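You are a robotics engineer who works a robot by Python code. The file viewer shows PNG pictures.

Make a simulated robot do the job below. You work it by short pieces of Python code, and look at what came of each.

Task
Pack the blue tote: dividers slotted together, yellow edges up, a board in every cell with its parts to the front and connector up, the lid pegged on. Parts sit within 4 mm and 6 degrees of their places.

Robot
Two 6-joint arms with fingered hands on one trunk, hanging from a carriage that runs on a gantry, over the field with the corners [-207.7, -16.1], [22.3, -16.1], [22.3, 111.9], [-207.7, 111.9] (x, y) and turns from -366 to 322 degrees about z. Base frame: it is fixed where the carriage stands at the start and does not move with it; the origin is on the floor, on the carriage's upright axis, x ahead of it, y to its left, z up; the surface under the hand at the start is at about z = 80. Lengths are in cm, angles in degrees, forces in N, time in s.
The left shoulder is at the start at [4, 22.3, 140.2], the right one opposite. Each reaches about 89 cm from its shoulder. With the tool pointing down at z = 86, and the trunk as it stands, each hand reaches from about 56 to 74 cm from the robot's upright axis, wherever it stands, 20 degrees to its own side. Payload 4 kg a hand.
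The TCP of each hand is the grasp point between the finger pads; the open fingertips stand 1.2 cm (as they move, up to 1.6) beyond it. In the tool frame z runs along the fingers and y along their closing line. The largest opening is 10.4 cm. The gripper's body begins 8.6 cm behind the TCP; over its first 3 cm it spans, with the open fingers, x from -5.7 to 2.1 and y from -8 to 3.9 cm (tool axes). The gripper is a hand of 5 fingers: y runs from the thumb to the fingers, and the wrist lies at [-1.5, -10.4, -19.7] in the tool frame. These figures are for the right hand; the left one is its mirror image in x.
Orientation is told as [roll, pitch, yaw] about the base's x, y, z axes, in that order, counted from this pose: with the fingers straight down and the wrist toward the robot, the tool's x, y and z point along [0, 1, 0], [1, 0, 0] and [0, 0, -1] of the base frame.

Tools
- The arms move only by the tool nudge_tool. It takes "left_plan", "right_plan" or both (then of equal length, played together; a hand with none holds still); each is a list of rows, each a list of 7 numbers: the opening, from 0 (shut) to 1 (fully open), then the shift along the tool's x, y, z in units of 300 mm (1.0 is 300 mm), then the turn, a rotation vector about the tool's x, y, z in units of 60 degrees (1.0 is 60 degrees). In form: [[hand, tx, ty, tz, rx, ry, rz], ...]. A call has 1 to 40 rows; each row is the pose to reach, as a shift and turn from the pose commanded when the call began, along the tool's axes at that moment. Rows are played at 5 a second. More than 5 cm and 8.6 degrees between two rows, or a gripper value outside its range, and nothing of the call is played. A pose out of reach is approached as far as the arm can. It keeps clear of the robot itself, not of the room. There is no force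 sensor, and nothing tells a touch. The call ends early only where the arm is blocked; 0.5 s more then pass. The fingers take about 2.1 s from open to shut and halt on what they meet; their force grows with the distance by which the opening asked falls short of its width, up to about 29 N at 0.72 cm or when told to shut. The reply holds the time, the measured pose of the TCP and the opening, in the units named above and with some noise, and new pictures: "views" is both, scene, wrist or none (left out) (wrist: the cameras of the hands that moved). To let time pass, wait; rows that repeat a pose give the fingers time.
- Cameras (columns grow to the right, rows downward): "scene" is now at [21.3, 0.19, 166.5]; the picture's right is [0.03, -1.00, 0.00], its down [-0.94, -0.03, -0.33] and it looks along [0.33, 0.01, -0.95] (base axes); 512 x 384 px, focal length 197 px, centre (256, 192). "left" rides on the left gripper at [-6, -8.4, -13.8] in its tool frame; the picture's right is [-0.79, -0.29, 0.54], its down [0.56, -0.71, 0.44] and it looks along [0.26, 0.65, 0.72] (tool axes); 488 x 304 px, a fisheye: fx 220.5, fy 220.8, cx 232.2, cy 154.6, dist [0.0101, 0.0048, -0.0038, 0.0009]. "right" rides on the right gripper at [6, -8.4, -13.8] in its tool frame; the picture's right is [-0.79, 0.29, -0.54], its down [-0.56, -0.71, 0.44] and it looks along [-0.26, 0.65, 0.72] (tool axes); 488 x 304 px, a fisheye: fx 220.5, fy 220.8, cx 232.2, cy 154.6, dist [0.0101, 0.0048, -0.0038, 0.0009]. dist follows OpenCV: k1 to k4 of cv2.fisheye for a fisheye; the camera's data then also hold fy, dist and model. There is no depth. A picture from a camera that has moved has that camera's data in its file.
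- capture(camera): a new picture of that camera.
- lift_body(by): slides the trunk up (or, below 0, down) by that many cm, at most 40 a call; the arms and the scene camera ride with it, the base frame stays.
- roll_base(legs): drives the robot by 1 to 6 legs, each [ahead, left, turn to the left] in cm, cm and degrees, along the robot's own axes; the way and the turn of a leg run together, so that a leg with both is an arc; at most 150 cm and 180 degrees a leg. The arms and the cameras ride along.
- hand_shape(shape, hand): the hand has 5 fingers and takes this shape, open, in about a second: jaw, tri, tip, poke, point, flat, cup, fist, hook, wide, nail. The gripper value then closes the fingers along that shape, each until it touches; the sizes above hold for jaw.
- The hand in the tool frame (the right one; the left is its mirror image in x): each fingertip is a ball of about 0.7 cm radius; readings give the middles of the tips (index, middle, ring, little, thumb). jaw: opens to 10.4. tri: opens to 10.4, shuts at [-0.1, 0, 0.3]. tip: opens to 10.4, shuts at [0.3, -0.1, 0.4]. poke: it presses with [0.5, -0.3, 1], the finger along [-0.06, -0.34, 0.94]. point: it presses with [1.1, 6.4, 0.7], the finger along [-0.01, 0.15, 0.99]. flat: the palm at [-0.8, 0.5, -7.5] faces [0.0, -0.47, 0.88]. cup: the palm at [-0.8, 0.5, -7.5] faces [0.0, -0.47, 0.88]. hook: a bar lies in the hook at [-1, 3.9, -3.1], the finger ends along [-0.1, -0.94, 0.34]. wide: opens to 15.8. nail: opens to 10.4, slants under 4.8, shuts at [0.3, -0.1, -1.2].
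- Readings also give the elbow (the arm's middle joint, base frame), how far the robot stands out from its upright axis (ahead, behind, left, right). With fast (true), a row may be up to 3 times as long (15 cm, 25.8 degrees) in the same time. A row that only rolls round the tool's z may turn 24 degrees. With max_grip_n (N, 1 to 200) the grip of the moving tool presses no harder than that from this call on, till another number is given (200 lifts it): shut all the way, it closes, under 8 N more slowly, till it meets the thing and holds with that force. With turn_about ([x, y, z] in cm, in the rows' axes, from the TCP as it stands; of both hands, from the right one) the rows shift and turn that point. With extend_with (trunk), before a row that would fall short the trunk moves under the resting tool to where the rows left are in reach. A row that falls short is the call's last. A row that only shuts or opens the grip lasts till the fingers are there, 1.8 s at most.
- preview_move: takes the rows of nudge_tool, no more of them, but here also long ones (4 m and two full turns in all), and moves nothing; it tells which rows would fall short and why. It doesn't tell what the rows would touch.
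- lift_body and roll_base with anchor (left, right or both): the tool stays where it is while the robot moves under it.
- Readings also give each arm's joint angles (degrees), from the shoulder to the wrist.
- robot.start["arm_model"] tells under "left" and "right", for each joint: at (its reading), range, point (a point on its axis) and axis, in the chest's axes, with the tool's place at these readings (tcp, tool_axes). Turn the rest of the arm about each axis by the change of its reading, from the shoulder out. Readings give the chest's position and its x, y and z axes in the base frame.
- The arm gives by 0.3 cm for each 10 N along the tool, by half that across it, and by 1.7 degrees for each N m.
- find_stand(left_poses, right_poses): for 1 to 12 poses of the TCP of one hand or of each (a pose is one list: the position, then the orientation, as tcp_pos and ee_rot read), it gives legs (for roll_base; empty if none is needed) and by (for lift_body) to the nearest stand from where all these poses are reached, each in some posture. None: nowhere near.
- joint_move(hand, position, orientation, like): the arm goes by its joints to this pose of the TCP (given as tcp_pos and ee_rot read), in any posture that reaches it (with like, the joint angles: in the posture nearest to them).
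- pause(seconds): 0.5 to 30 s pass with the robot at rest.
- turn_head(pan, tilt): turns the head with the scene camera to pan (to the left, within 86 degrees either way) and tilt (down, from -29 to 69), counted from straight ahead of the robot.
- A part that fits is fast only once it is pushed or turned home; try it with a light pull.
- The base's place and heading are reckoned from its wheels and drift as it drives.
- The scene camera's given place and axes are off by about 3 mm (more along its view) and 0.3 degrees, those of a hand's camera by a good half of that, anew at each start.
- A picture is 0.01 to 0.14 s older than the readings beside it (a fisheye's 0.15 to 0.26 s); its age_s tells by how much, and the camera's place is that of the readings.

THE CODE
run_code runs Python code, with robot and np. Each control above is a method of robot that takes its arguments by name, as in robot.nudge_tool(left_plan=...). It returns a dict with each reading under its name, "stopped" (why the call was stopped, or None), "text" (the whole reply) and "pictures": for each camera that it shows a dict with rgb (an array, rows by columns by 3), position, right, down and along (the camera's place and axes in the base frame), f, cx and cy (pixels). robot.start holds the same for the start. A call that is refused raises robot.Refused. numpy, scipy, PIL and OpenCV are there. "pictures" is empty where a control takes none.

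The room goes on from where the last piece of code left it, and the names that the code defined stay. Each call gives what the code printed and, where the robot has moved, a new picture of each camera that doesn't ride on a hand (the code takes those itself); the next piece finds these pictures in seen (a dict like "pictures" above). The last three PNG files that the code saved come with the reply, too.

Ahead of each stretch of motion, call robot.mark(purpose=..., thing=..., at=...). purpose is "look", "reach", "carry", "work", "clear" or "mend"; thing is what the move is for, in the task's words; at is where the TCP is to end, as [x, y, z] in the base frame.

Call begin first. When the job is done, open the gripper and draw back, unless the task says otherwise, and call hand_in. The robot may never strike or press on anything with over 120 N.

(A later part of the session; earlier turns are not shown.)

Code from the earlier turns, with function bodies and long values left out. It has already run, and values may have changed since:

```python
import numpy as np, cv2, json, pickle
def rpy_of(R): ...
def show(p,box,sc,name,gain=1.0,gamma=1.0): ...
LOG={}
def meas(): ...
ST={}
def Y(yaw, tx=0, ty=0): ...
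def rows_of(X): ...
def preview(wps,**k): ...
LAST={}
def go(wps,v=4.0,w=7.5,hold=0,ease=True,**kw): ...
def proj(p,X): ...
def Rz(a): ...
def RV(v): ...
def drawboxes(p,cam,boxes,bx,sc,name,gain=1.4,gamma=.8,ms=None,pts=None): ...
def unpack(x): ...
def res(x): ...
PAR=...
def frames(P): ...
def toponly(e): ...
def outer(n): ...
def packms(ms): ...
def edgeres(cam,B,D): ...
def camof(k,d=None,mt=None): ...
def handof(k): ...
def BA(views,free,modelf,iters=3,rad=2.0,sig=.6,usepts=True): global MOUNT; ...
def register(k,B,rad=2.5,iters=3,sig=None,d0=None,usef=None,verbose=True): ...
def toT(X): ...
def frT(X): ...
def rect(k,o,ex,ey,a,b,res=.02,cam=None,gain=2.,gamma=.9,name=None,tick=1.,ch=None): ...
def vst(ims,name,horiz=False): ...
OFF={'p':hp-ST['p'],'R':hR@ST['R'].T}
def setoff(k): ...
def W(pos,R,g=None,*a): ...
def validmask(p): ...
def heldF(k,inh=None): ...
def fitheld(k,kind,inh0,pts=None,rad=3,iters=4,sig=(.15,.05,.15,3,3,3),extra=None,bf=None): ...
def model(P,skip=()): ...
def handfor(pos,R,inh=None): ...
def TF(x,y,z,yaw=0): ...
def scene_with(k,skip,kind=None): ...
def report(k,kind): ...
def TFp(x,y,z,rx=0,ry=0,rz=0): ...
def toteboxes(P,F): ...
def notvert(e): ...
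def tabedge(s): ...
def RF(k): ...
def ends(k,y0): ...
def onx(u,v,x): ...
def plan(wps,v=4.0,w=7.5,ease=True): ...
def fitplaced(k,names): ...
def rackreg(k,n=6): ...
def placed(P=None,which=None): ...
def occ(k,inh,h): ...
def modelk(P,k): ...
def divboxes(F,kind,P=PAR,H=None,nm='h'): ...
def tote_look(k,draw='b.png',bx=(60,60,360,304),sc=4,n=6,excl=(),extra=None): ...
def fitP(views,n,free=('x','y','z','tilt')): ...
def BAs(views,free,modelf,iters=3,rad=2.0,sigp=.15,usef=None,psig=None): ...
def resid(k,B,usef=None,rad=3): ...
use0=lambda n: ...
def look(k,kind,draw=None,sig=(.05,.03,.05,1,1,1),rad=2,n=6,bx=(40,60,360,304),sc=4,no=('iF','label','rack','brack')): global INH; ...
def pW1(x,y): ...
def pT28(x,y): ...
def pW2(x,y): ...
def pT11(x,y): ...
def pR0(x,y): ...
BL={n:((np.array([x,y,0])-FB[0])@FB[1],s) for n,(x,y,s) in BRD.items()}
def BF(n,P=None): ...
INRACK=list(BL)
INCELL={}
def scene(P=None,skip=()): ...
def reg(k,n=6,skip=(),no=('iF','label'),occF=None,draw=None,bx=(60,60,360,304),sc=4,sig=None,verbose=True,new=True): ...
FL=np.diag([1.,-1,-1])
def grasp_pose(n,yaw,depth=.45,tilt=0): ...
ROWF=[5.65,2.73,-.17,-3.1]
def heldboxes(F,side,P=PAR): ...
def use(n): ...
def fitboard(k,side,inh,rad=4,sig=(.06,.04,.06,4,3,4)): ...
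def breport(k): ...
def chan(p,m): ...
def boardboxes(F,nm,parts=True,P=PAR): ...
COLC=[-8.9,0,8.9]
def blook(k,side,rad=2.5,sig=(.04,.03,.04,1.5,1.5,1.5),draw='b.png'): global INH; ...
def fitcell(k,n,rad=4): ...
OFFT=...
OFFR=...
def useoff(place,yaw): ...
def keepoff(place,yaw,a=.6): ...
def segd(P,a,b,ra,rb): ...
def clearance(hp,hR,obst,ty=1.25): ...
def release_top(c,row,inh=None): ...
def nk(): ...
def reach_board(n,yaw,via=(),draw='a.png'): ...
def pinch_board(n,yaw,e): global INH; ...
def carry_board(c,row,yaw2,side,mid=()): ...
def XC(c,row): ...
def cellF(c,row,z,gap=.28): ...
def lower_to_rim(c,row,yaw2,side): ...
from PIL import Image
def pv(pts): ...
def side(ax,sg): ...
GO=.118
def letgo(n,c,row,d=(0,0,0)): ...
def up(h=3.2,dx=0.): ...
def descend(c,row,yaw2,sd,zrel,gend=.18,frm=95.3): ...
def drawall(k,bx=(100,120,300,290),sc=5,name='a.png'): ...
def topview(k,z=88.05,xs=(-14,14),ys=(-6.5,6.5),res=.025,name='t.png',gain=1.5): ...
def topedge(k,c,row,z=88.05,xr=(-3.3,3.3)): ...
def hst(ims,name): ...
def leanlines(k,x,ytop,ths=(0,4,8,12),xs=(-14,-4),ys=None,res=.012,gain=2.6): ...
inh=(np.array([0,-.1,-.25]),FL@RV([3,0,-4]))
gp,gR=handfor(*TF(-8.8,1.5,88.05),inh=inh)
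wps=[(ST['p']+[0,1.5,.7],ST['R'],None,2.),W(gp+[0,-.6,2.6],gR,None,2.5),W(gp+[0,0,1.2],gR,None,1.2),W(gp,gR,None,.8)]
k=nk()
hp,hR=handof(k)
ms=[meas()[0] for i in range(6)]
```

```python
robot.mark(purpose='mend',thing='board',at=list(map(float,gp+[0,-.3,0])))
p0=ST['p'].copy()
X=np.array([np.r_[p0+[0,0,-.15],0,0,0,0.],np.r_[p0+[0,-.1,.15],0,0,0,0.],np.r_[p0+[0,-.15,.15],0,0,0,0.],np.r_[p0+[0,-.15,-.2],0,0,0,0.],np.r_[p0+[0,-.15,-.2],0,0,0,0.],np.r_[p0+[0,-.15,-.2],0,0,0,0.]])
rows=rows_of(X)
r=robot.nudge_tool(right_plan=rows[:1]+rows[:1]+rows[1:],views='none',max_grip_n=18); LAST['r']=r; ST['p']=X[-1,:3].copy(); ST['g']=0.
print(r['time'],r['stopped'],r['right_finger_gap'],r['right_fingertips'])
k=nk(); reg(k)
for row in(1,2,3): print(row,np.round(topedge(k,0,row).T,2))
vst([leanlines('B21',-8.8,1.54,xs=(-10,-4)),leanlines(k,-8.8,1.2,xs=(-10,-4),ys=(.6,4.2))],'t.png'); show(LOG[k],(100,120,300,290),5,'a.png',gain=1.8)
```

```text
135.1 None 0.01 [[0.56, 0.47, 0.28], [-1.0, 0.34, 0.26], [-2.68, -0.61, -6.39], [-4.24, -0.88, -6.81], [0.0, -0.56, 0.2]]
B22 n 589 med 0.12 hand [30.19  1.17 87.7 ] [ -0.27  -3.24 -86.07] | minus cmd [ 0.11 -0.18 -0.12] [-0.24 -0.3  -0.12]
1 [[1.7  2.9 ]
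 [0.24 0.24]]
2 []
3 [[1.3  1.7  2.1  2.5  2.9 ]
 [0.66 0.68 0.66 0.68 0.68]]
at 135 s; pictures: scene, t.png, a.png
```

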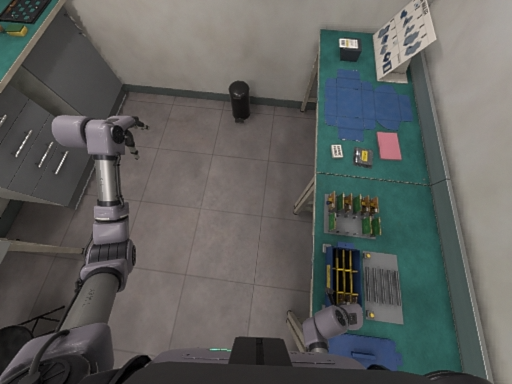

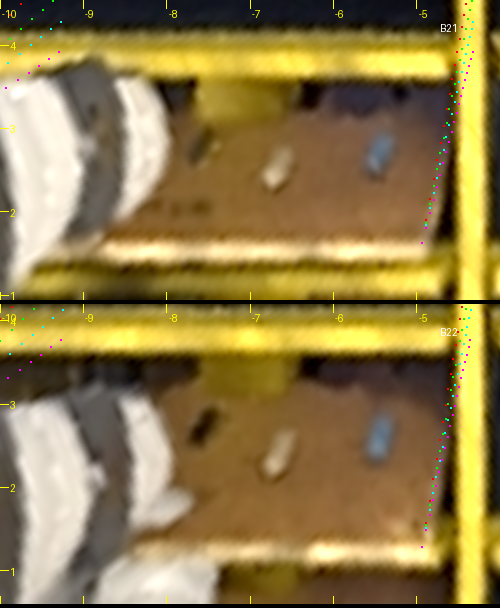

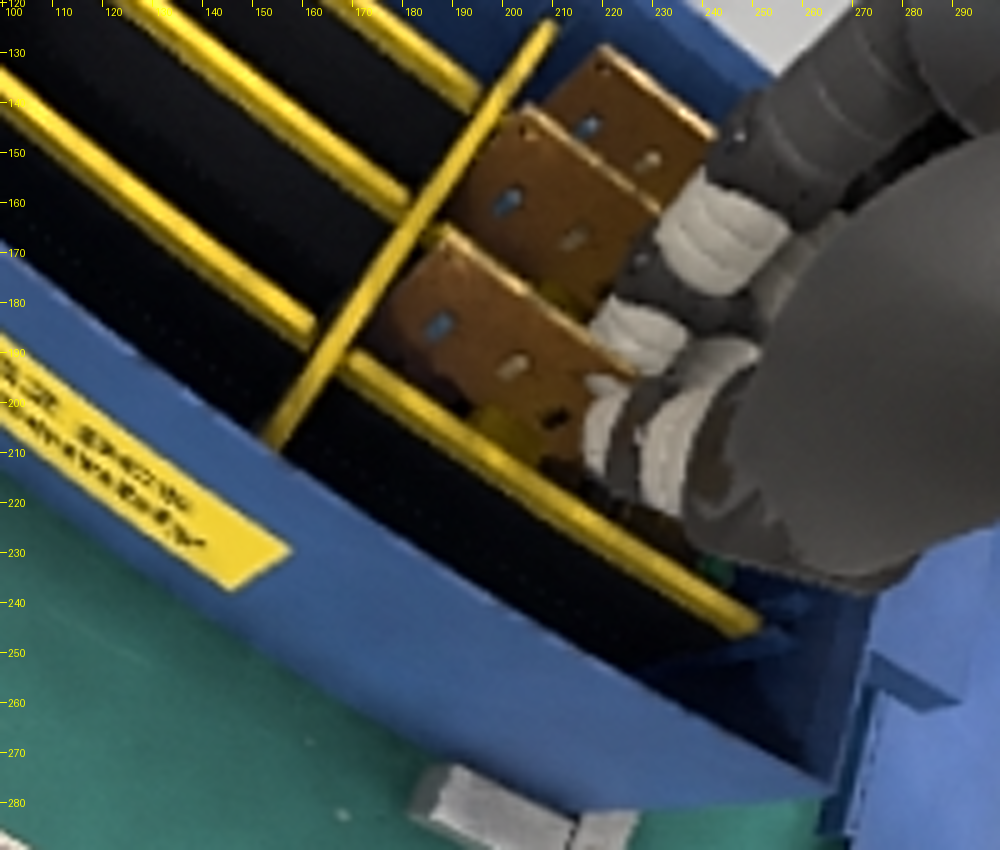

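```python
def letgo(n,c,row,d=(0,0,0),g=.06):
    d=np.array(d,float)
    robot.mark(purpose='clear',thing='board',at=list(map(float,ST['p']+d+[0,0,4])))
    X=([np.r_[ST['p']+d,0,0,0,0.]] if np.linalg.norm(d)>.05 else [])+[np.r_[ST['p']+d,0,0,0,g]]
    r=robot.nudge_tool(right_plan=rows_of(np.array(X)),views='none'); LAST['r']=r; ST['p']=ST['p']+d; ST['g']=g
    print('t',r['time'],r['stopped'],'gap',r['right_finger_gap'])
    INCELL[n]=(np.array([XC(c,row),ROWF[row]-1.75+.22,88.05]),RV([-2,0,0]))
    return r
def up(h=3.2,dx=0.): return [(ST['p']+[0,0,1.6],ST['R'],None,1.6),(ST['p']+[dx,0,h+1.2],ST['R'],GO,3.)]
letgo('n2',0,1)
assert LAST['r']['right_finger_gap']>.35
e=reach_board('n6',-90,via=up(dx=1.5))
```

```text
t 136.0 None gap 0.41
t 139.5 rows 17 stopped None | at [ 64.07 -15.87  88.01] [  0.04   0.12 -87.38] err [ 0.12 -0.34  0.05] [ 0.01 -0.42 -0.21] gap 1.25 chest 150.05
B23 n 185 med 0.09 hand [ 64.2  -15.75  87.84] [ -0.16  -0.12 -87.32] | minus cmd [ 0.25 -0.22 -0.11] [-0.23 -0.23 -0.14]
board top in hand [-0.2  -0.1  -0.41]
at 139 s; pictures: scene, a.png
```

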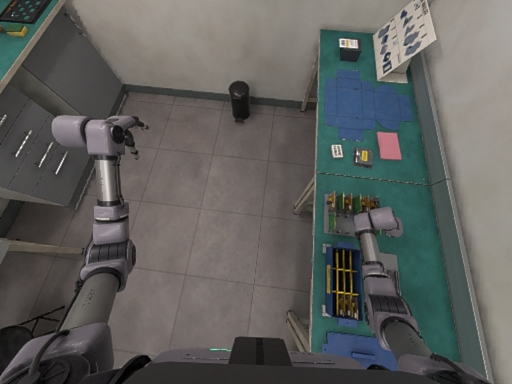

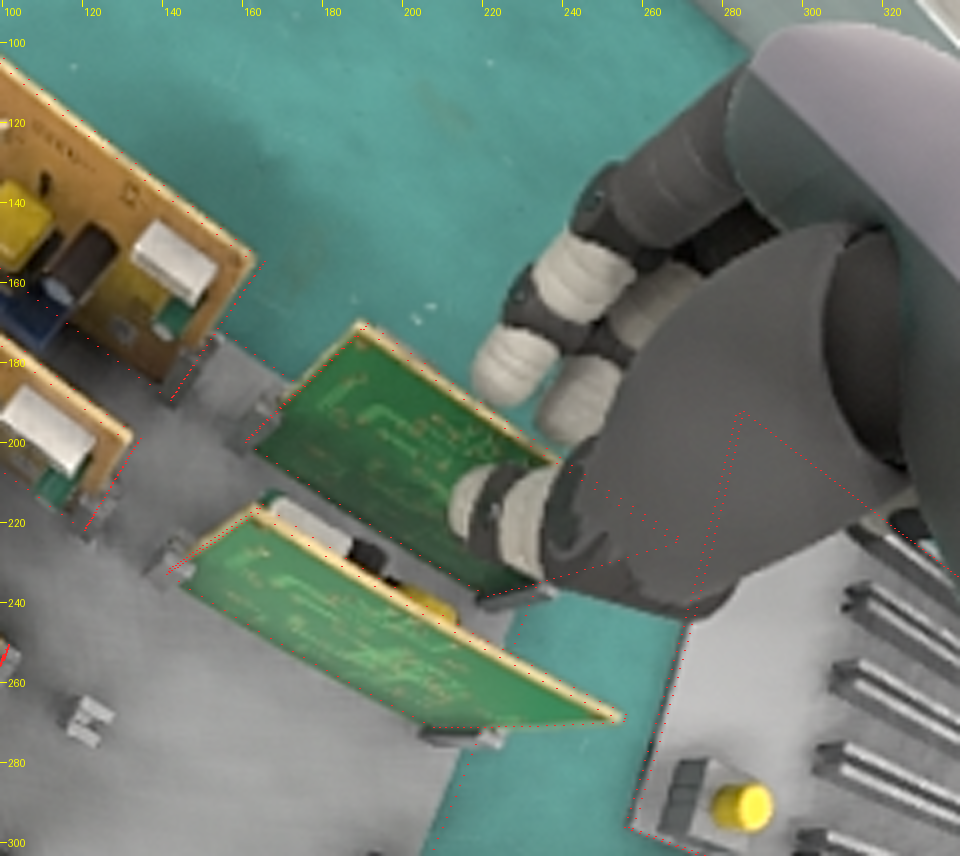

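```python
SD=pinch_board('n6',-90,e)
INH=(np.array([0.05,-.1,-.45]),FL@RV([3,0,-5])@Rz(180)); print(SD)
OFFT['tote',90]=np.array([.1,-.15,-.2])
mid=[(np.array([61,-13,97.6]),Y(-62),None),(np.array([54,-5.5,98]),Y(0),None),(np.array([46,1,98]),Y(62),None)]
useoff('tote',90); tp,tR=handfor(*cellF(1,0,97.2,gap=.15)); print(tp,rpy_of(tR))
p0=ST['p'].copy(); R0_=ST['R'].copy()
wps=[(p0+[0,0,3.6],R0_,None,1.6),(p0+[0,0,8.7],R0_,None,3)]+mid+[W(tp+[2.5,0,.9],tR),W(tp,tR,None,2)]
preview(wps)
X=plan(wps); print(np.round(X[:,:3],1).tolist())
```

```text
t 140.5 rows 3 stopped None | at [ 63.93 -15.88  87.87] [  0.17   0.04 -87.37] err [ 0.12 -0.39  0.  ] [-0.06 -0.55 -0.2 ] gap 0.0 chest 150.05
grn
[39.05  3.73 96.76] [-0.13 -3.   94.97]
36 rows: every row is in reach
right fingertips at the last pose, as now bent (base frame): [[38.2, 4.2, 96.4], [39.8, 4.4, 96.5], [41.5, 2.9, 102.2], [43.2, 2.7, 102.9], [38.9, 3.0, 96.4]]
[[63.8, -15.5, 88.3], [63.8, -15.5, 89.6], [63.8, -15.5, 91.3], [63.8, -15.5, 94.0], [63.8, -15.5, 96.5], [63.6, -15.3, 97.0], [62.8, -14.7, 97.3], [61.9, -13.9, 97.5], [61.1, -13.1, 97.6], [60.4, -12.4, 97.7], [59.7, -11.6, 97.7], [59.0, -10.9, 97.8], [58.3, -10.1, 97.9], [57.5, -9.3, 97.9], [56.8, -8.5, 97.9], [56.1, -7.7, 98.0], [55.4, -6.9, 98.0], [54.7, -6.1, 98.0], [53.9, -5.4, 98.0], [53.1, -4.7, 98.0], [52.3, -4.0, 98.0], [51.5, -3.3, 98.0], [50.7, -2.6, 98.0], [49.9, -1.9, 98.0], [49.1, -1.3, 98.0], [48.2, -0.6, 98.0], [47.4, 0.0, 98.0], [46.5, 0.6, 98.0], [45.7, 1.2, 98.0], [44.9, 1.9, 98.0], [44.2, 2.7, 98.0], [43.3, 3.3, 97.9], [42.4, 3.7, 97.9], [41.3, 3.9, 97.8], [39.7, 3.9, 97.3], [39.0, 3.9, 97.0]]
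at 140 s; pictures: scene
```

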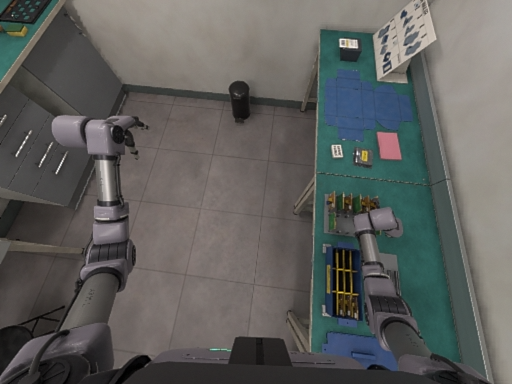

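```python
k=carry_board(1,0,90,SD,mid=mid)
```

```text
t 148.2 rows 38 stopped None | at [38.83  3.69 96.84] [ 0.17 -2.98 94.92] err [-0.12 -0.2  -0.12] [-0.24  0.09 -0.04] gap 0.0 chest 150.05
B24 n 626 med 0.19 hand [38.95  3.68 96.85] [-0.11 -2.49 94.86] | minus cmd [-0.   -0.2  -0.11] [-0.71 -0.22 -0.11]
held: n 50 med 0.13 d [-0.    0.07  0.09  0.29  0.2   0.71] +- [0.02 0.03 0.04 0.21 0.35 0.35]
top [-0.1   3.77 97.38]  bot+ [ 3.74  3.79 89.72]  bot- [-4.    3.71 89.75]  rot [-0.22  0.18  0.59]
inh [ 0.04 -0.03 -0.53] [-2.71  0.1  -4.3 ]
at 148 s; pictures: scene, b.png
```

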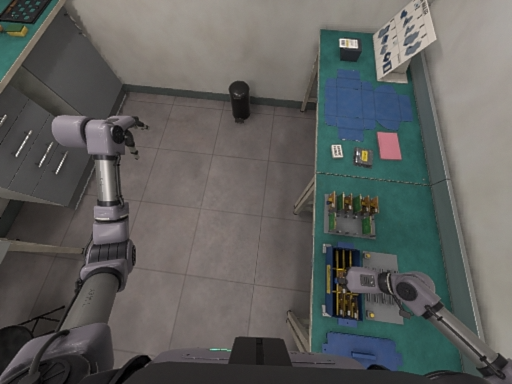

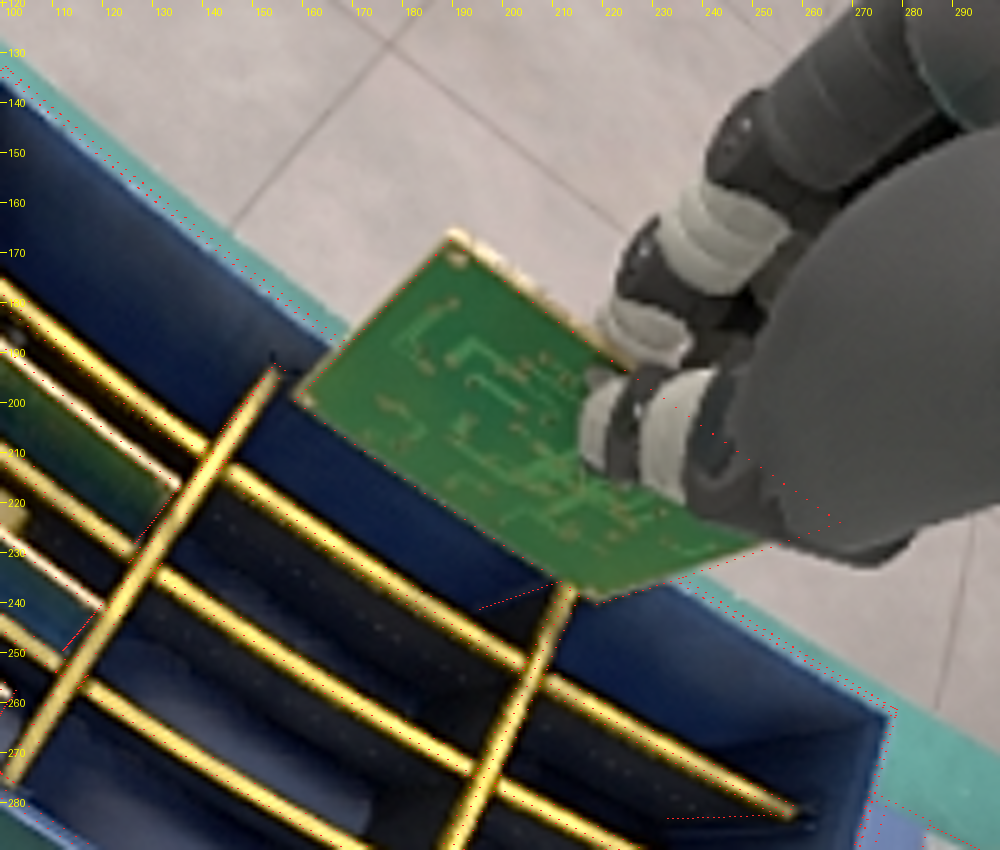

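```python
YU=[4.01,1.06,-1.84,-4.79]   # plate centre when upright and touching in front
def cellT(c,row,z,gap=.2,beta=0.):
    y=YU[row]-gap-4.85*np.sin(np.radians(beta)) if beta>=0 else YU[row]-gap-3.7*np.sin(np.radians(beta))
    p,R=TF(XC(c,row),y,z); return p,R@RV([beta,0,0])
def release_top2(c,row,beta,gap,ty=1.4,mg=.25):
    x=COLC[c]; ob=[frT([x,s*y,88.7]) for s in(1,-1) for y in(5.8,5.97)]+[frT([x,y,86.45]) for y in(2.86,-.04,-2.99)]
    ob+=[frT([x,l[1],88.1]) for l,R in INCELL.values() if abs(l[0]-x)<2]
    for z in np.arange(88.1,92,.05):
        hp,hR=handfor(*cellT(c,row,z,gap,beta))
        if min(clearance(hp+[0,0,d],hR,ob,ty=ty) for d in(0,.5,1))>mg: return float(z)
def descend2(c,row,sd,prof):
    robot.mark(purpose='carry',thing='board',at=list(map(float,handfor(*cellT(c,row,*prof[-1][:3]))[0])))
    wps=[W(*handfor(*cellT(c,row,z,g,b)),None,v) for z,g,b,v in prof]
    rr=robot.preview_move(right_plan=rows_of(plan(wps,w=2.5,ease=False))); assert rr['text'].startswith('every row'),rr['text']
    r=go(wps,w=2.5,hold=2,ease=False); assert not r['stopped']
    k=nk(); reg(k,occF=heldF); breport(k)
    F=cellT(c,row,*prof[-1][:3]); print('target top',toT(F[0]),'bottom',toT(F[0]+F[1]@[0,0,-7.65]))
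    B={a:b for a,b in scene().items() if a[:4]!='ribs' and a[0]!='p'}; B.update(heldboxes(heldF(k),sd)); drawboxes(LOG[k],camof(k),B,(100,120,300,290),5,'b.png',gain=1.6)
    return k
keepoff('tote',90,.9); useoff('tote',90)
zr=release_top2(1,0,3.5,.02); print(zr,OFF['p'])
k=descend2(1,0,SD,[(96.5,.3,0,.6),(94.5,.35,0,.8),(93,.35,0,.9),(91.3,.2,2.5,.9),(zr,.02,3.5,.8)])
```

```text
90.19999999999987 [ 0.01 -0.19 -0.12]
t 150.5 rows 11 stopped None | at [39.02  3.56 89.58] [-0.41 -6.45 94.52] err [-0.03 -0.27 -0.2 ] [-0.4  -0.04  0.15] gap 0.0 chest 150.05
B25 n 647 med 0.31 hand [39.07  3.4  89.68] [-0.51 -6.45 94.42] | minus cmd [ 0.02 -0.43 -0.11] [-0.39 -0.14  0.03]
top [ 0.02  3.46 90.21]  bot+ [ 3.87  3.97 82.57]  bot- [-3.87  3.95 82.58]  rot [3.77 0.08 0.13]
target top [ 0.    3.69 90.2 ] bottom [-0.    4.16 82.56]
at 151 s; pictures: scene, b.png
```

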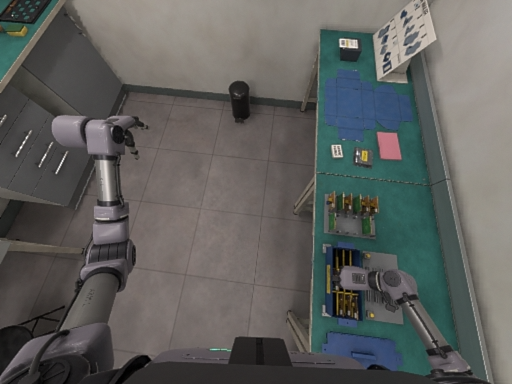

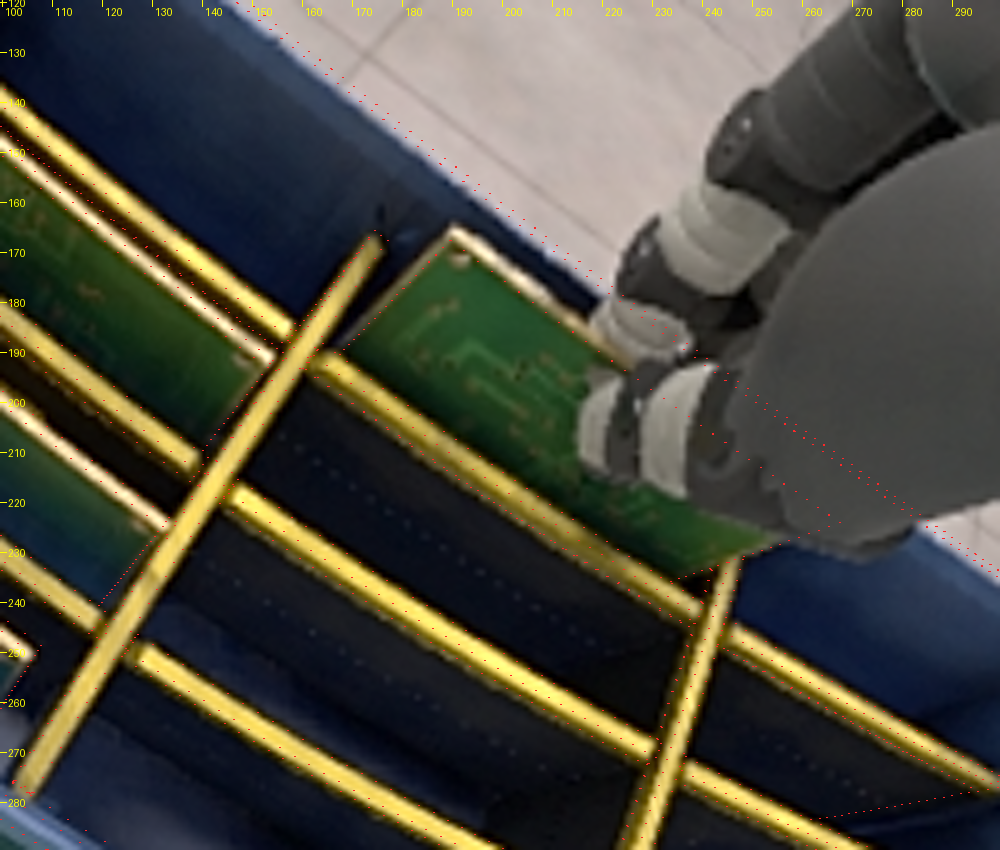

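```python
r=go([(ST['p']+[0,.2,0],ST['R'],None)],hold=2)
k=nk(); reg(k,occF=heldF); breport(k); kpre=k
letgo('n6',1,0,g=GO); robot.pause(seconds=.5)
k=nk(); reg(k)
for c,row in((1,0),(0,1),(0,2),(0,3)): print(c,row,np.round(topedge(k,c,row).T,2))
topview(k,res=.02); show(LOG[kpre],(100,120,300,290),5,'a.png',gain=1.8)
```

```text
t 151.2 rows 3 stopped None | at [38.82  3.74 89.53] [-0.32 -6.31 94.46] err [-0.23 -0.29 -0.26] [-0.55  0.04  0.09] gap 0.0 chest 150.05
B26 n 638 med 0.29 hand [38.94  3.56 89.63] [-0.56 -6.39 94.43] | minus cmd [-0.1  -0.47 -0.15] [-0.45 -0.19  0.03]
top [-0.11  3.62 90.16]  bot+ [ 3.76  4.12 82.53]  bot- [-3.98  4.11 82.53]  rot [3.71 0.03 0.13]
t 152.7 None gap 1.31
B27 n 607 med 0.29 hand [38.93  3.6  89.63] [-0.53 -6.48 94.43] | minus cmd [-0.11 -0.43 -0.16] [-0.37 -0.16  0.04]
1 0 [[-3.1  -2.7  -2.3  -1.9  -1.1  -0.3 ]
 [ 0.44  0.44  0.46  0.44  0.46  0.46]]
0 1 [[-3.1  -2.3  -1.5  -1.1  -0.7  -0.3   0.1   0.5   0.9   1.3   1.7   2.1   2.5   2.9 ]
 [ 0.28  0.3   0.28  0.28  0.28  0.28  0.28  0.28  0.28  0.28  0.26  0.26  0.28  0.9 ]]
0 2 [[-3.1  -2.7  -1.9  -1.5  -1.1  -0.7  -0.3   0.1   0.5   0.9   1.3   1.7   2.1   2.5   2.9 ]
 [ 0.16  0.16  0.14  0.16  0.16  0.16  0.16  0.16  0.16  0.16  0.14  0.16  0.16  0.16  0.16]]
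0 3 [[-3.1  -2.7  -2.3  -1.9  -1.5  -1.1  -0.7  -0.3   0.1   0.5   0.9   1.3   1.7   2.1   2.5   2.9 ]
 [ 0.52  0.52  0.52  0.52  0.56  0.54  0.56  0.54  0.54  0.56  0.54  0.54  0.56  0.56  0.56  0.56]]
at 153 s; pictures: scene, t.png, a.png
```

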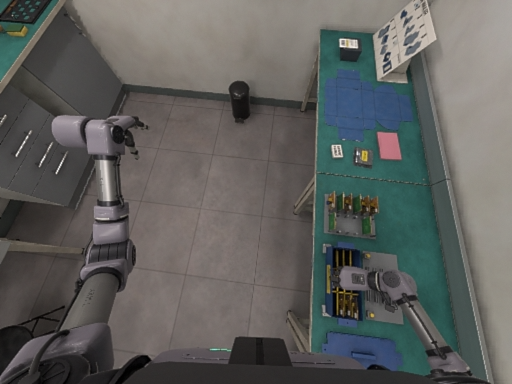

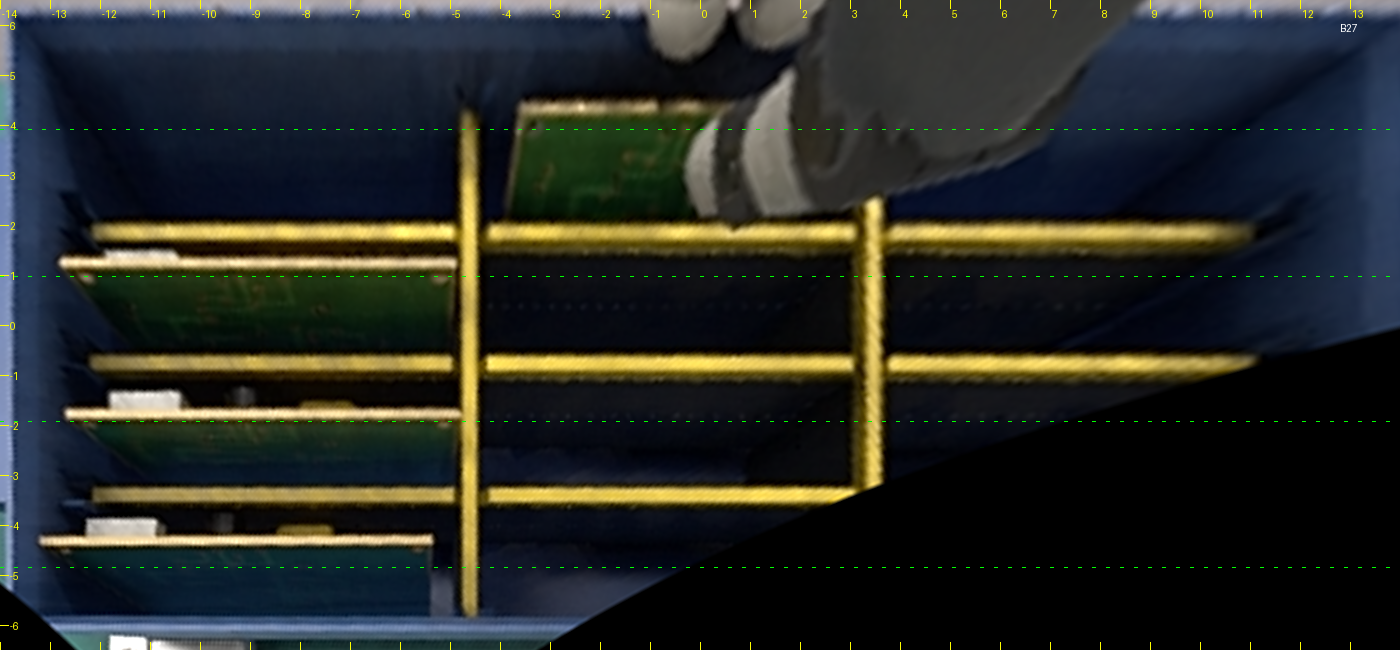

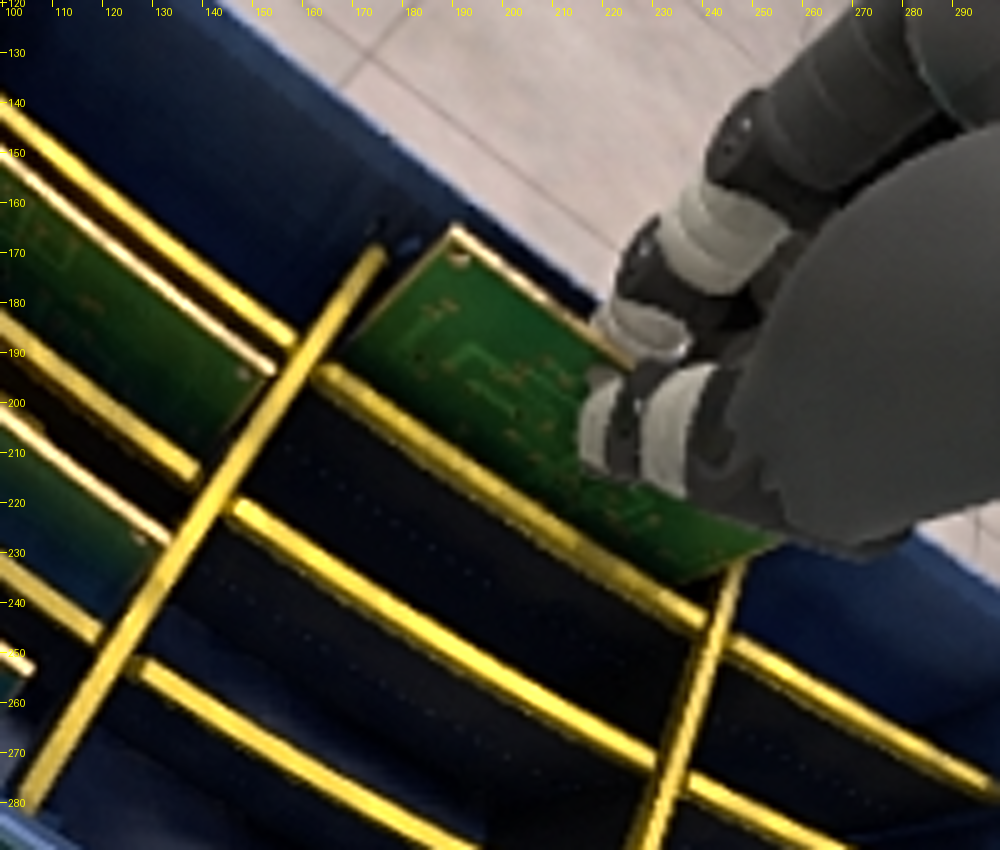

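```python
from scipy import ndimage as ndi
print(toT(camof('B27')['position']))
def samp(k,F,U,Vv,yo):
    X=F[0]+U[...,None]*F[1][:,0]+Vv[...,None]*F[1][:,2]+yo*F[1][:,1]
    uv=proj(camof(k),X.reshape(-1,3)).reshape(*U.shape,2).astype(np.float32)
    return cv2.remap(LOG[k]['fl'].astype(np.float32),uv[...,0],uv[...,1],cv2.INTER_CUBIC)
U,Vv=np.meshgrid(np.arange(-4.2,4.2,.025),np.arange(.4,-8,-.025))
T=samp('B24',heldF('B24'),U,Vv,-.08); GT=T
def brd(x,y,th,yaw=0,z0=80.4):
    R=frames(PAR)[0][1]@Rz(yaw)@RV([-th,0,0]); return frT([x,y,z0+7.65*np.cos(np.radians(th))]),R
def im_(I,g=2): return Image.fromarray((255*np.clip(I*g/255,0,1)**.8).astype(np.uint8))
hst([im_(T,1.6),im_(samp('B27',brd(.15,4.37,5.5),U,Vv,-.08),3),im_(samp('B27',brd(-8.85,1.26,3),U,Vv,-.08),3),im_(samp('B27',brd(-9.25,-4.27,8),U,Vv,-.08),4)],'t.png')
```

```text
[ -5.48  -6.55 102.35]
at 153 s; pictures: t.png
```

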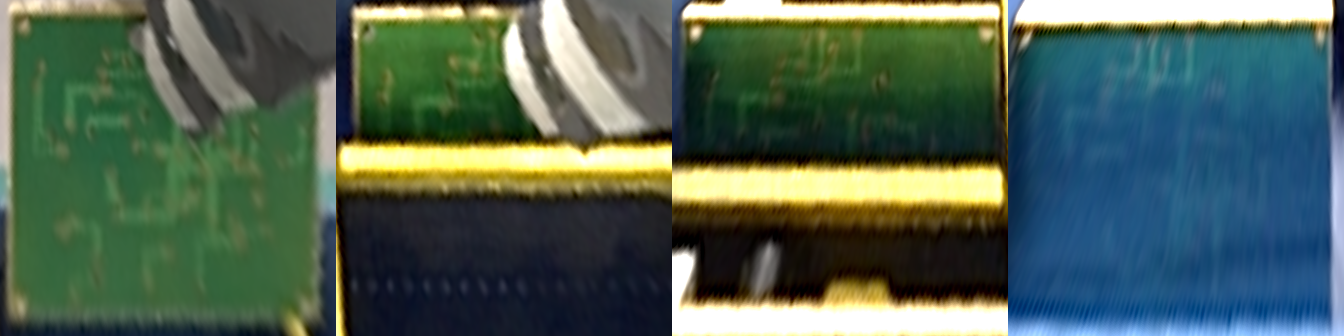

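```python
from scipy.optimize import minimize
def hp_(I,m):
    L=np.log(I[...,:2].sum(-1).clip(3)); w=m.astype(float)
    f=lambda s: ndi.gaussian_filter(L*w,s)/ndi.gaussian_filter(w,s).clip(1e-3)
    return (f((3,1.5))-f((14,10)))[m]
def fitlean(k,x,y,m,TT,yo=-.08,ths=np.arange(-2,13,1.)):
    a=hp_(TT,m); a=(a-a.mean())/a.std(); out=[]
    def sc(x,y,th):
        b=hp_(samp(k,brd(x,y,th),U,Vv,yo),m); return -np.mean(a*(b-b.mean()))/b.std()
    for th in ths:
        best=min(((sc(x+dx,y+dy,th),dx,dy) for dx in(-.15,0,.15) for dy in(-.1,0,.1)))
        s=minimize(lambda v:sc(v[0],v[1],th),[x+best[1],y+best[2]],method='Nelder-Mead',options=dict(xatol=.005,fatol=1e-4,initial_simplex=np.array([x+best[1],y+best[2]])+np.array([[0,0],[.05,0],[0,.04]])))
        out.append((th,-s.fun,*s.x))
    return np.array(out)
thumbT=~((U>-1.1)&(Vv>-3.3))
print(fitlean('B27',.15,4.37,(U>-3.7)&(U<-.4)&(Vv<-.1)&(Vv>-2.9)&thumbT,GT,ths=np.arange(0,11,1.)).round(2).T)
print(fitlean('B27',-8.85,1.26,(U>-3.7)&(U<3.7)&(Vv<-.15)&(Vv>-3.4)&thumbT,GT,ths=np.arange(-1,9,1.)).round(2).T)
print(fitlean('B27',-9.25,-4.27,(U>-3.5)&(U<3.5)&(Vv<-.5)&(Vv>-6.)&thumbT,GT,ths=np.arange(4,13,1.)).round(2).T)
```

```text
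[[ 0.    1.    2.    3.    4.    5.    6.    7.    8.    9.   10.  ]
 [ 0.24  0.21  0.2   0.2   0.57  0.57  0.56  0.53  0.51  0.47  0.44]
 [ 0.54  0.55  0.56  0.58  0.4   0.4   0.41  0.42  0.42  0.43  0.43]
 [ 4.39  4.43  4.52  4.59  4.12  4.17  4.22  4.27  4.31  4.37  4.41]]
[[-1.    0.    1.    2.    3.    4.    5.    6.    7.    8.  ]
 [ 0.56  0.58  0.6   0.6   0.62  0.63  0.61  0.54  0.45  0.37]
 [-8.77 -8.77 -8.78 -8.78 -8.76 -8.77 -8.78 -8.79 -8.79 -8.8 ]
 [ 1.    1.05  1.09  1.12  1.13  1.19  1.24  1.29  1.34  1.39]]
[[ 4.    5.    6.    7.    8.    9.   10.   11.   12.  ]
 [ 0.26  0.24  0.21  0.18  0.39  0.44  0.4   0.28  0.13]
 [-9.24 -9.37 -9.36 -9.36 -9.21 -9.23 -9.22 -9.26 -9.31]
 [-4.57 -4.38 -4.34 -4.3  -4.45 -4.39 -4.35 -4.27 -4.17]]
at 153 s; pictures: none, as the robot has not moved
```

```python
INCELL['n6']=(np.array([.22,4.35,88.02]),RV([-5.5,0,0])); INCELL['n2']=(np.array([-8.82,1.25,88.05]),RV([-3,0,0])); INCELL['n4']=(np.array([-9.22,-4.25,87.96]),RV([-9,0,0]))
ROLL={'n5':-6}
def grasp_pose(n,yaw,depth=.45,tilt=0):
    F=BF(n); R=Rz(PAR['byaw'])@Y(yaw+3,tilt,ROLL.get(n,0)); return F[0]+[0,0,-depth]+R@[0,.08,0],R
OFFT['rack',90]=np.array([0.,-.15,-.15]); OFFR['rack',90]=OFFR['tote',90].copy()
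for rl in(-4,-6,-8):
    ROLL['n5']=rl; useoff('rack',90); gp,gR=grasp_pose('n5',90,depth=.42)
    d=ST['p']-gp; d[2]=0; d*=min(1,4/np.linalg.norm(d))
    wps=[(ST['p']+[1.5,-.5,2.8],ST['R'],None,2.5),W(gp+d+[0,0,4.6],gR),W(gp+[0,0,2.3],gR,None,2.8),W(gp,gR,None,1.6),W(gp-[0,0,1],gR,None,1.6)]
    print(rl); preview(wps)
print(robot.find_stand(right_poses=[[30.3,3.7,96.8,0,-3,-86],[30.3,3.5,88.,0,-6,-86],[73.9,4.4,87.8,0,0,-87],[73.9,-3.5,87.8,0,0,-87]])['text'])
```

```text
-4
12 rows: right hand would fall short: row 12 (row 12: the arm is stretched; short by 0.6 cm and 0.0 degrees; the last pose is in reach with the trunk moved by -10.0 cm; with extend_with the robot looks for a place from which the rows are in reach)
right fingertips at the last pose, as now bent (base frame): [[63.2, -10.5, 86.5], [64.9, -10.4, 86.6], [66.2, -12.4, 92.7], [67.8, -12.6, 93.4], [64.1, -13.1, 86.7]]
-6
12 rows: every row is in reach
right fingertips at the last pose, as now bent (base frame): [[63.3, -10.5, 86.5], [64.9, -10.4, 86.7], [66.0, -12.4, 92.8], [67.5, -12.6, 93.6], [64.1, -13.1, 86.7]]
-8
12 rows: every row is in reach
right fingertips at the last pose, as now bent (base frame): [[63.3, -10.5, 86.5], [65.0, -10.4, 86.7], [65.8, -12.4, 92.9], [67.3, -12.6, 93.7], [64.1, -13.1, 86.7]]
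legs: [[0.0, 7.5, 0.0]]
by: -10.0
at 153 s; pictures: scene
```

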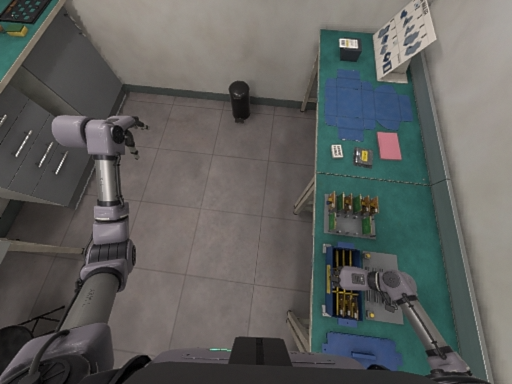

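```python
ROLL['n5']=-6
def pinch_board(n,yaw,e):
    global INH
    d=ST['R']@np.array([np.clip(e[0],-.3,.3)*.7,e[1]+.06,0]); d[2]=np.clip(-e[2]-.45,-.2,.2)
    assert abs(e[1])<.6 and abs(e[2]+.45)<.35,e
    r=go([(ST['p']+d,ST['R'],0.0)],hold=2,max_grip_n=18)
    INRACK.remove(n); sd='tan' if (BL[n][1]>0)==(yaw<0) else 'grn'
    Rb=RV([0,-ROLL.get(n,0),0])@FL@RV([3,0,-4.7])
    INH=(np.array([.08+e[0]*.3,-.1,-.45]),Rb if sd=='tan' else Rb@Rz(180)); return sd
e=reach_board('n5',90,via=[(ST['p']+[1.5,-.5,2.8],ST['R'],None,2.5)])
```

```text
t 156.1 rows 14 stopped None | at [ 63.94 -11.92  87.9 ] [-6.17 -0.18 93.14] err [-0.06 -0.47 -0.08] [-0.47 -0.38  0.08] gap 1.31 chest 150.05
B28 n 194 med 0.15 hand [ 64.04 -11.83  87.85] [-6.51 -0.64 93.18] | minus cmd [ 0.05 -0.38 -0.13] [ 0.01 -0.7   0.12]
board top in hand [-0.01  0.16 -0.4 ]
at 156 s; pictures: scene, a.png
```

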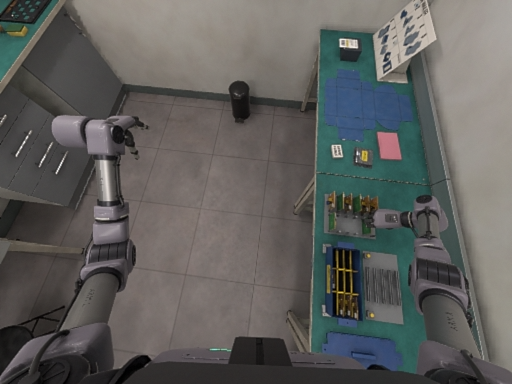

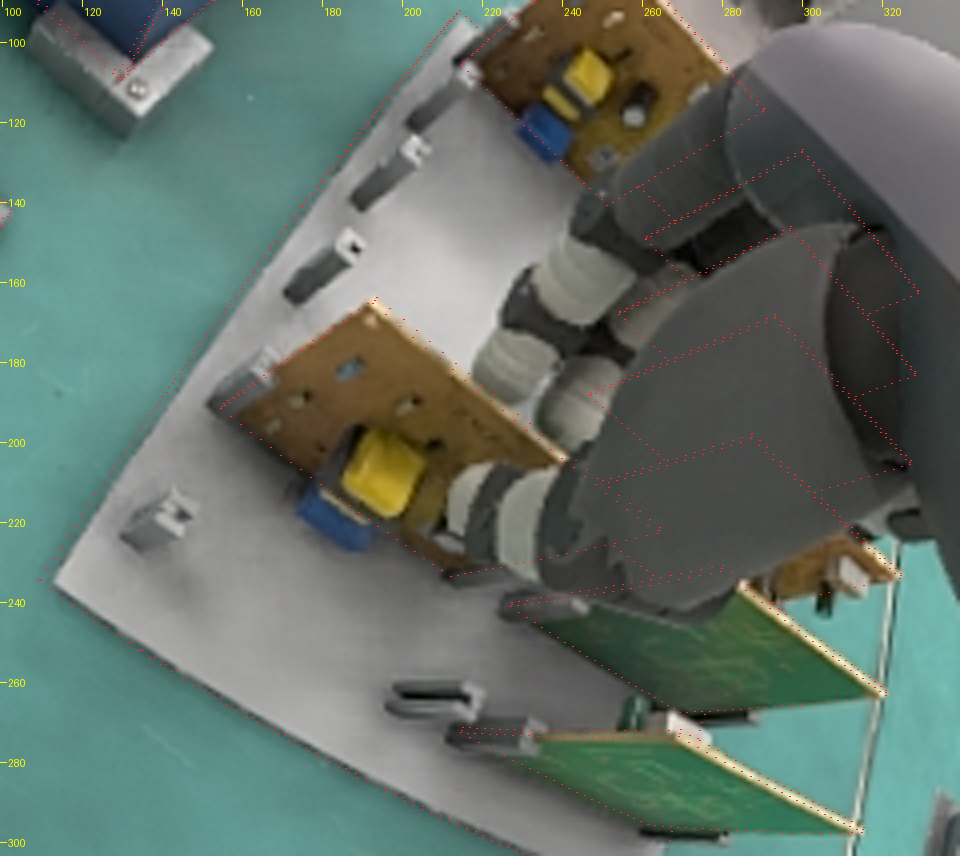

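```python
SD=pinch_board('n5',90,e)
mid=[(np.array([61.5,-10.5,97.7]),Y(62,0,-4),None),(np.array([54.5,-6,98]),Y(0,0,-2),None),(np.array([46,-1.5,98]),Y(-58,-2,-4),None)]
k=carry_board(1,1,-90,SD,mid=mid)
```

```text
t 157.2 rows 3 stopped None | at [ 63.95 -11.62  87.91] [-6.17 -0.14 93.25] err [-0.04 -0.39 -0.01] [-0.51 -0.38  0.19] gap 0.0 chest 150.05
t 164.9 rows 38 stopped None | at [38.69  0.58 96.91] [ -6.22  -2.99 -85.25] err [-0.07 -0.22 -0.08] [ 0.   -0.35 -0.  ] gap 0.0 chest 150.05
B29 n 454 med 0.17 hand [38.98  0.72 96.9 ] [ -6.58  -3.36 -85.37] | minus cmd [ 0.22 -0.08 -0.09] [-0.39 -0.02 -0.14]
held: n 43 med 0.11 d [-0.09  0.06 -0.07  2.31  1.77  0.17] +- [0.02 0.03 0.04 0.23 0.31 0.34]
top [ 0.02  1.02 97.26]  bot+ [ 3.59  1.29 89.47]  bot- [-4.14  1.27 89.77]  rot [1.92 2.2  0.12]
inh [ 0.02 -0.13 -0.37] [ 5.78 -4.1  -4.41]
at 165 s; pictures: scene, b.png
```

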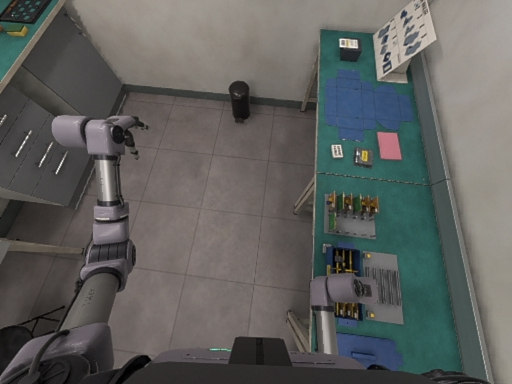

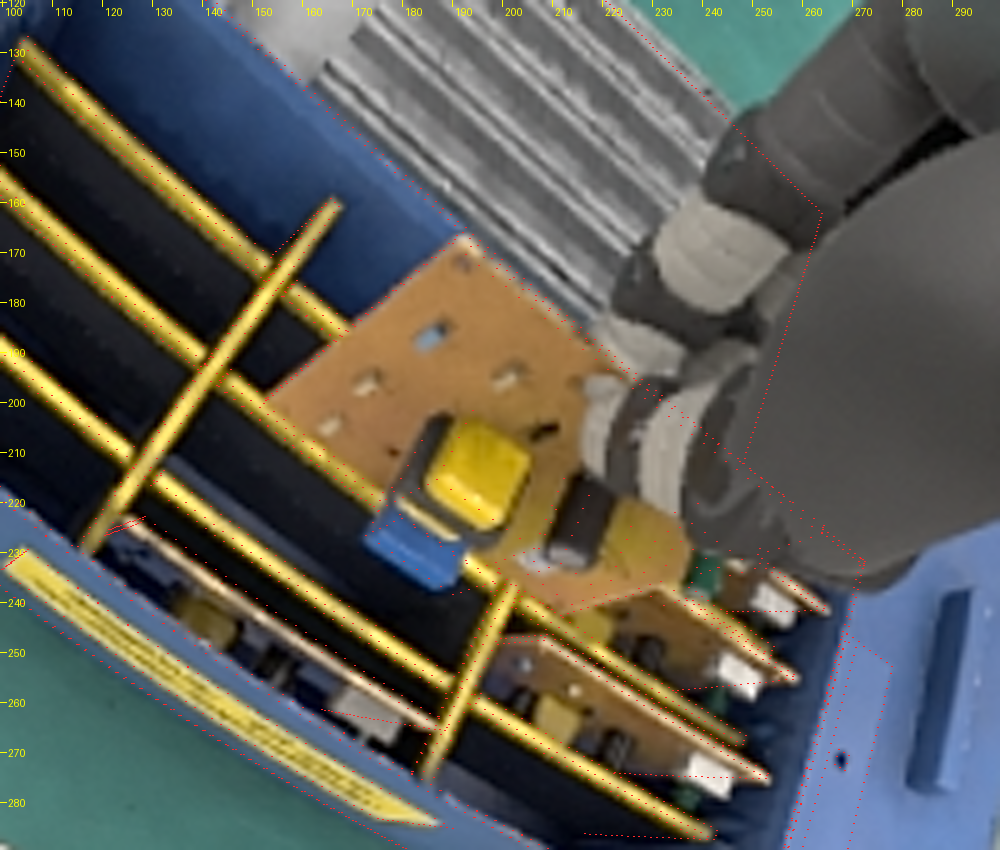

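```python
keepoff('tote',-90,.4); useoff('tote',-90); print(OFF['p'])
k=descend2(1,1,SD,[(96.3,.3,0,.7),(94.4,.35,0,.9),(91.3,.35,0,1.),(89.8,.3,0,1.),(88.15,.1,0,.85)])
print(np.round(topedge(k,1,0).T,2),np.round(topedge(k,1,1).T,2))
```

```text
[ 0.17 -0.18 -0.17]
t 167.5 rows 12 stopped None | at [38.95  0.59 87.9 ] [ -4.62  -5.52 -85.36] err [ 0.15 -0.24 -0.06] [-0.23 -0.2   0.14] gap 0.0 chest 150.05
B30 n 462 med 0.13 hand [39.07  0.64 87.88] [ -4.9   -5.86 -85.55] | minus cmd [ 0.27 -0.19 -0.08] [-0.59  0.06 -0.07]
top [ 0.1   0.95 88.24]  bot+ [ 3.93  0.9  80.57]  bot- [-3.81  0.89 80.61]  rot [-0.44  0.33  0.03]
target top [ 0.    0.96 88.15] bottom [ 0.    0.96 80.5 ]
[[-3.1  -2.7  -2.3  -1.9  -1.5  -1.1  -0.7  -0.3   0.1   0.5   0.9   1.3   1.7   2.1   2.5   2.9 ]
 [ 0.58  0.6   0.6   0.6   0.6   0.6   0.62 -0.02  0.62  0.62  0.62  0.62  0.62  0.64  0.64  0.64]] []
at 168 s; pictures: scene, b.png
```

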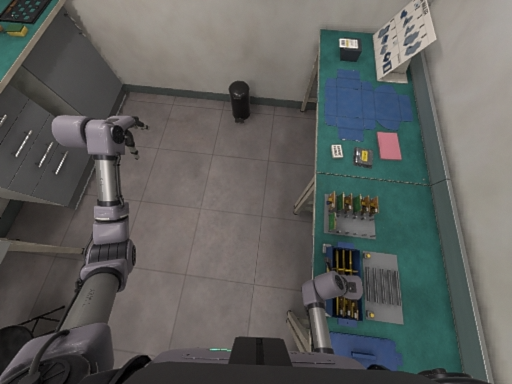

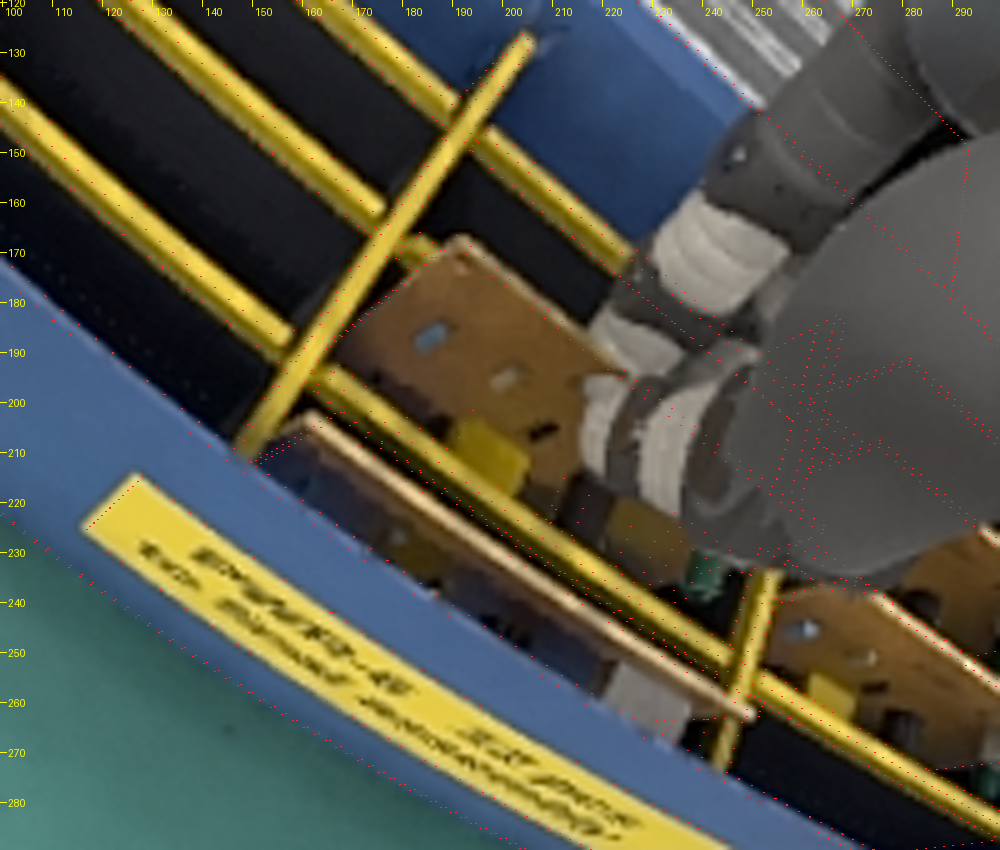

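```python
letgo('n5',1,1,(0,.04,-.28))
INCELL['n6']=(np.array([.22,4.445,87.95]),RV([-6.7,0,0]))
for pitch in(0,4,8,12):
    R=Y(-87,0,0); R=RV([pitch,0,0])@R
    wps=[(ST['p']+[0,0,1.6],ST['R'],None,1.6),(np.array([39.2,3.,90.2]),R,None),(np.array([39.2,4.3,88.9]),R,None)]
    print(pitch,rpy_of(R)); preview(wps)
```

```text
t 169.2 None gap 0.5
0 [  0.   0. -87.]
4 rows: right hand would fall short: row 4 (row 4: the arm would meet the robot's body; short by 0.5 cm and 0.0 degrees; another posture of the arm reaches the last pose; with extend_with the robot looks for a place from which the rows are in reach)
right fingertips at the last pose, as now bent (base frame): [[39.8, 3.1, 88.3], [38.2, 3.1, 88.3], [36.4, 4.4, 95.2], [34.8, 4.7, 95.5], [39.1, 5.0, 88.5]]
4 [  0.21   3.99 -86.99]
4 rows: every row is in reach
right fingertips at the last pose, as now bent (base frame): [[39.8, 3.1, 88.2], [38.2, 3.1, 88.2], [36.4, 4.0, 95.2], [34.8, 4.2, 95.6], [39.1, 5.0, 88.5]]
8 [  0.42   7.99 -86.97]
5 rows: every row is in reach
right fingertips at the last pose, as now bent (base frame): [[39.8, 3.1, 88.1], [38.2, 3.2, 88.1], [36.4, 3.5, 95.1], [34.8, 3.7, 95.6], [39.1, 5.0, 88.6]]
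12 [  0.64  11.98 -86.93]
6 rows: every row is in reach
right fingertips at the last pose, as now bent (base frame): [[39.8, 3.2, 88.1], [38.2, 3.2, 88.1], [36.4, 3.1, 95.1], [34.8, 3.2, 95.5], [39.1, 5.0, 88.7]]
at 169 s; pictures: scene
```

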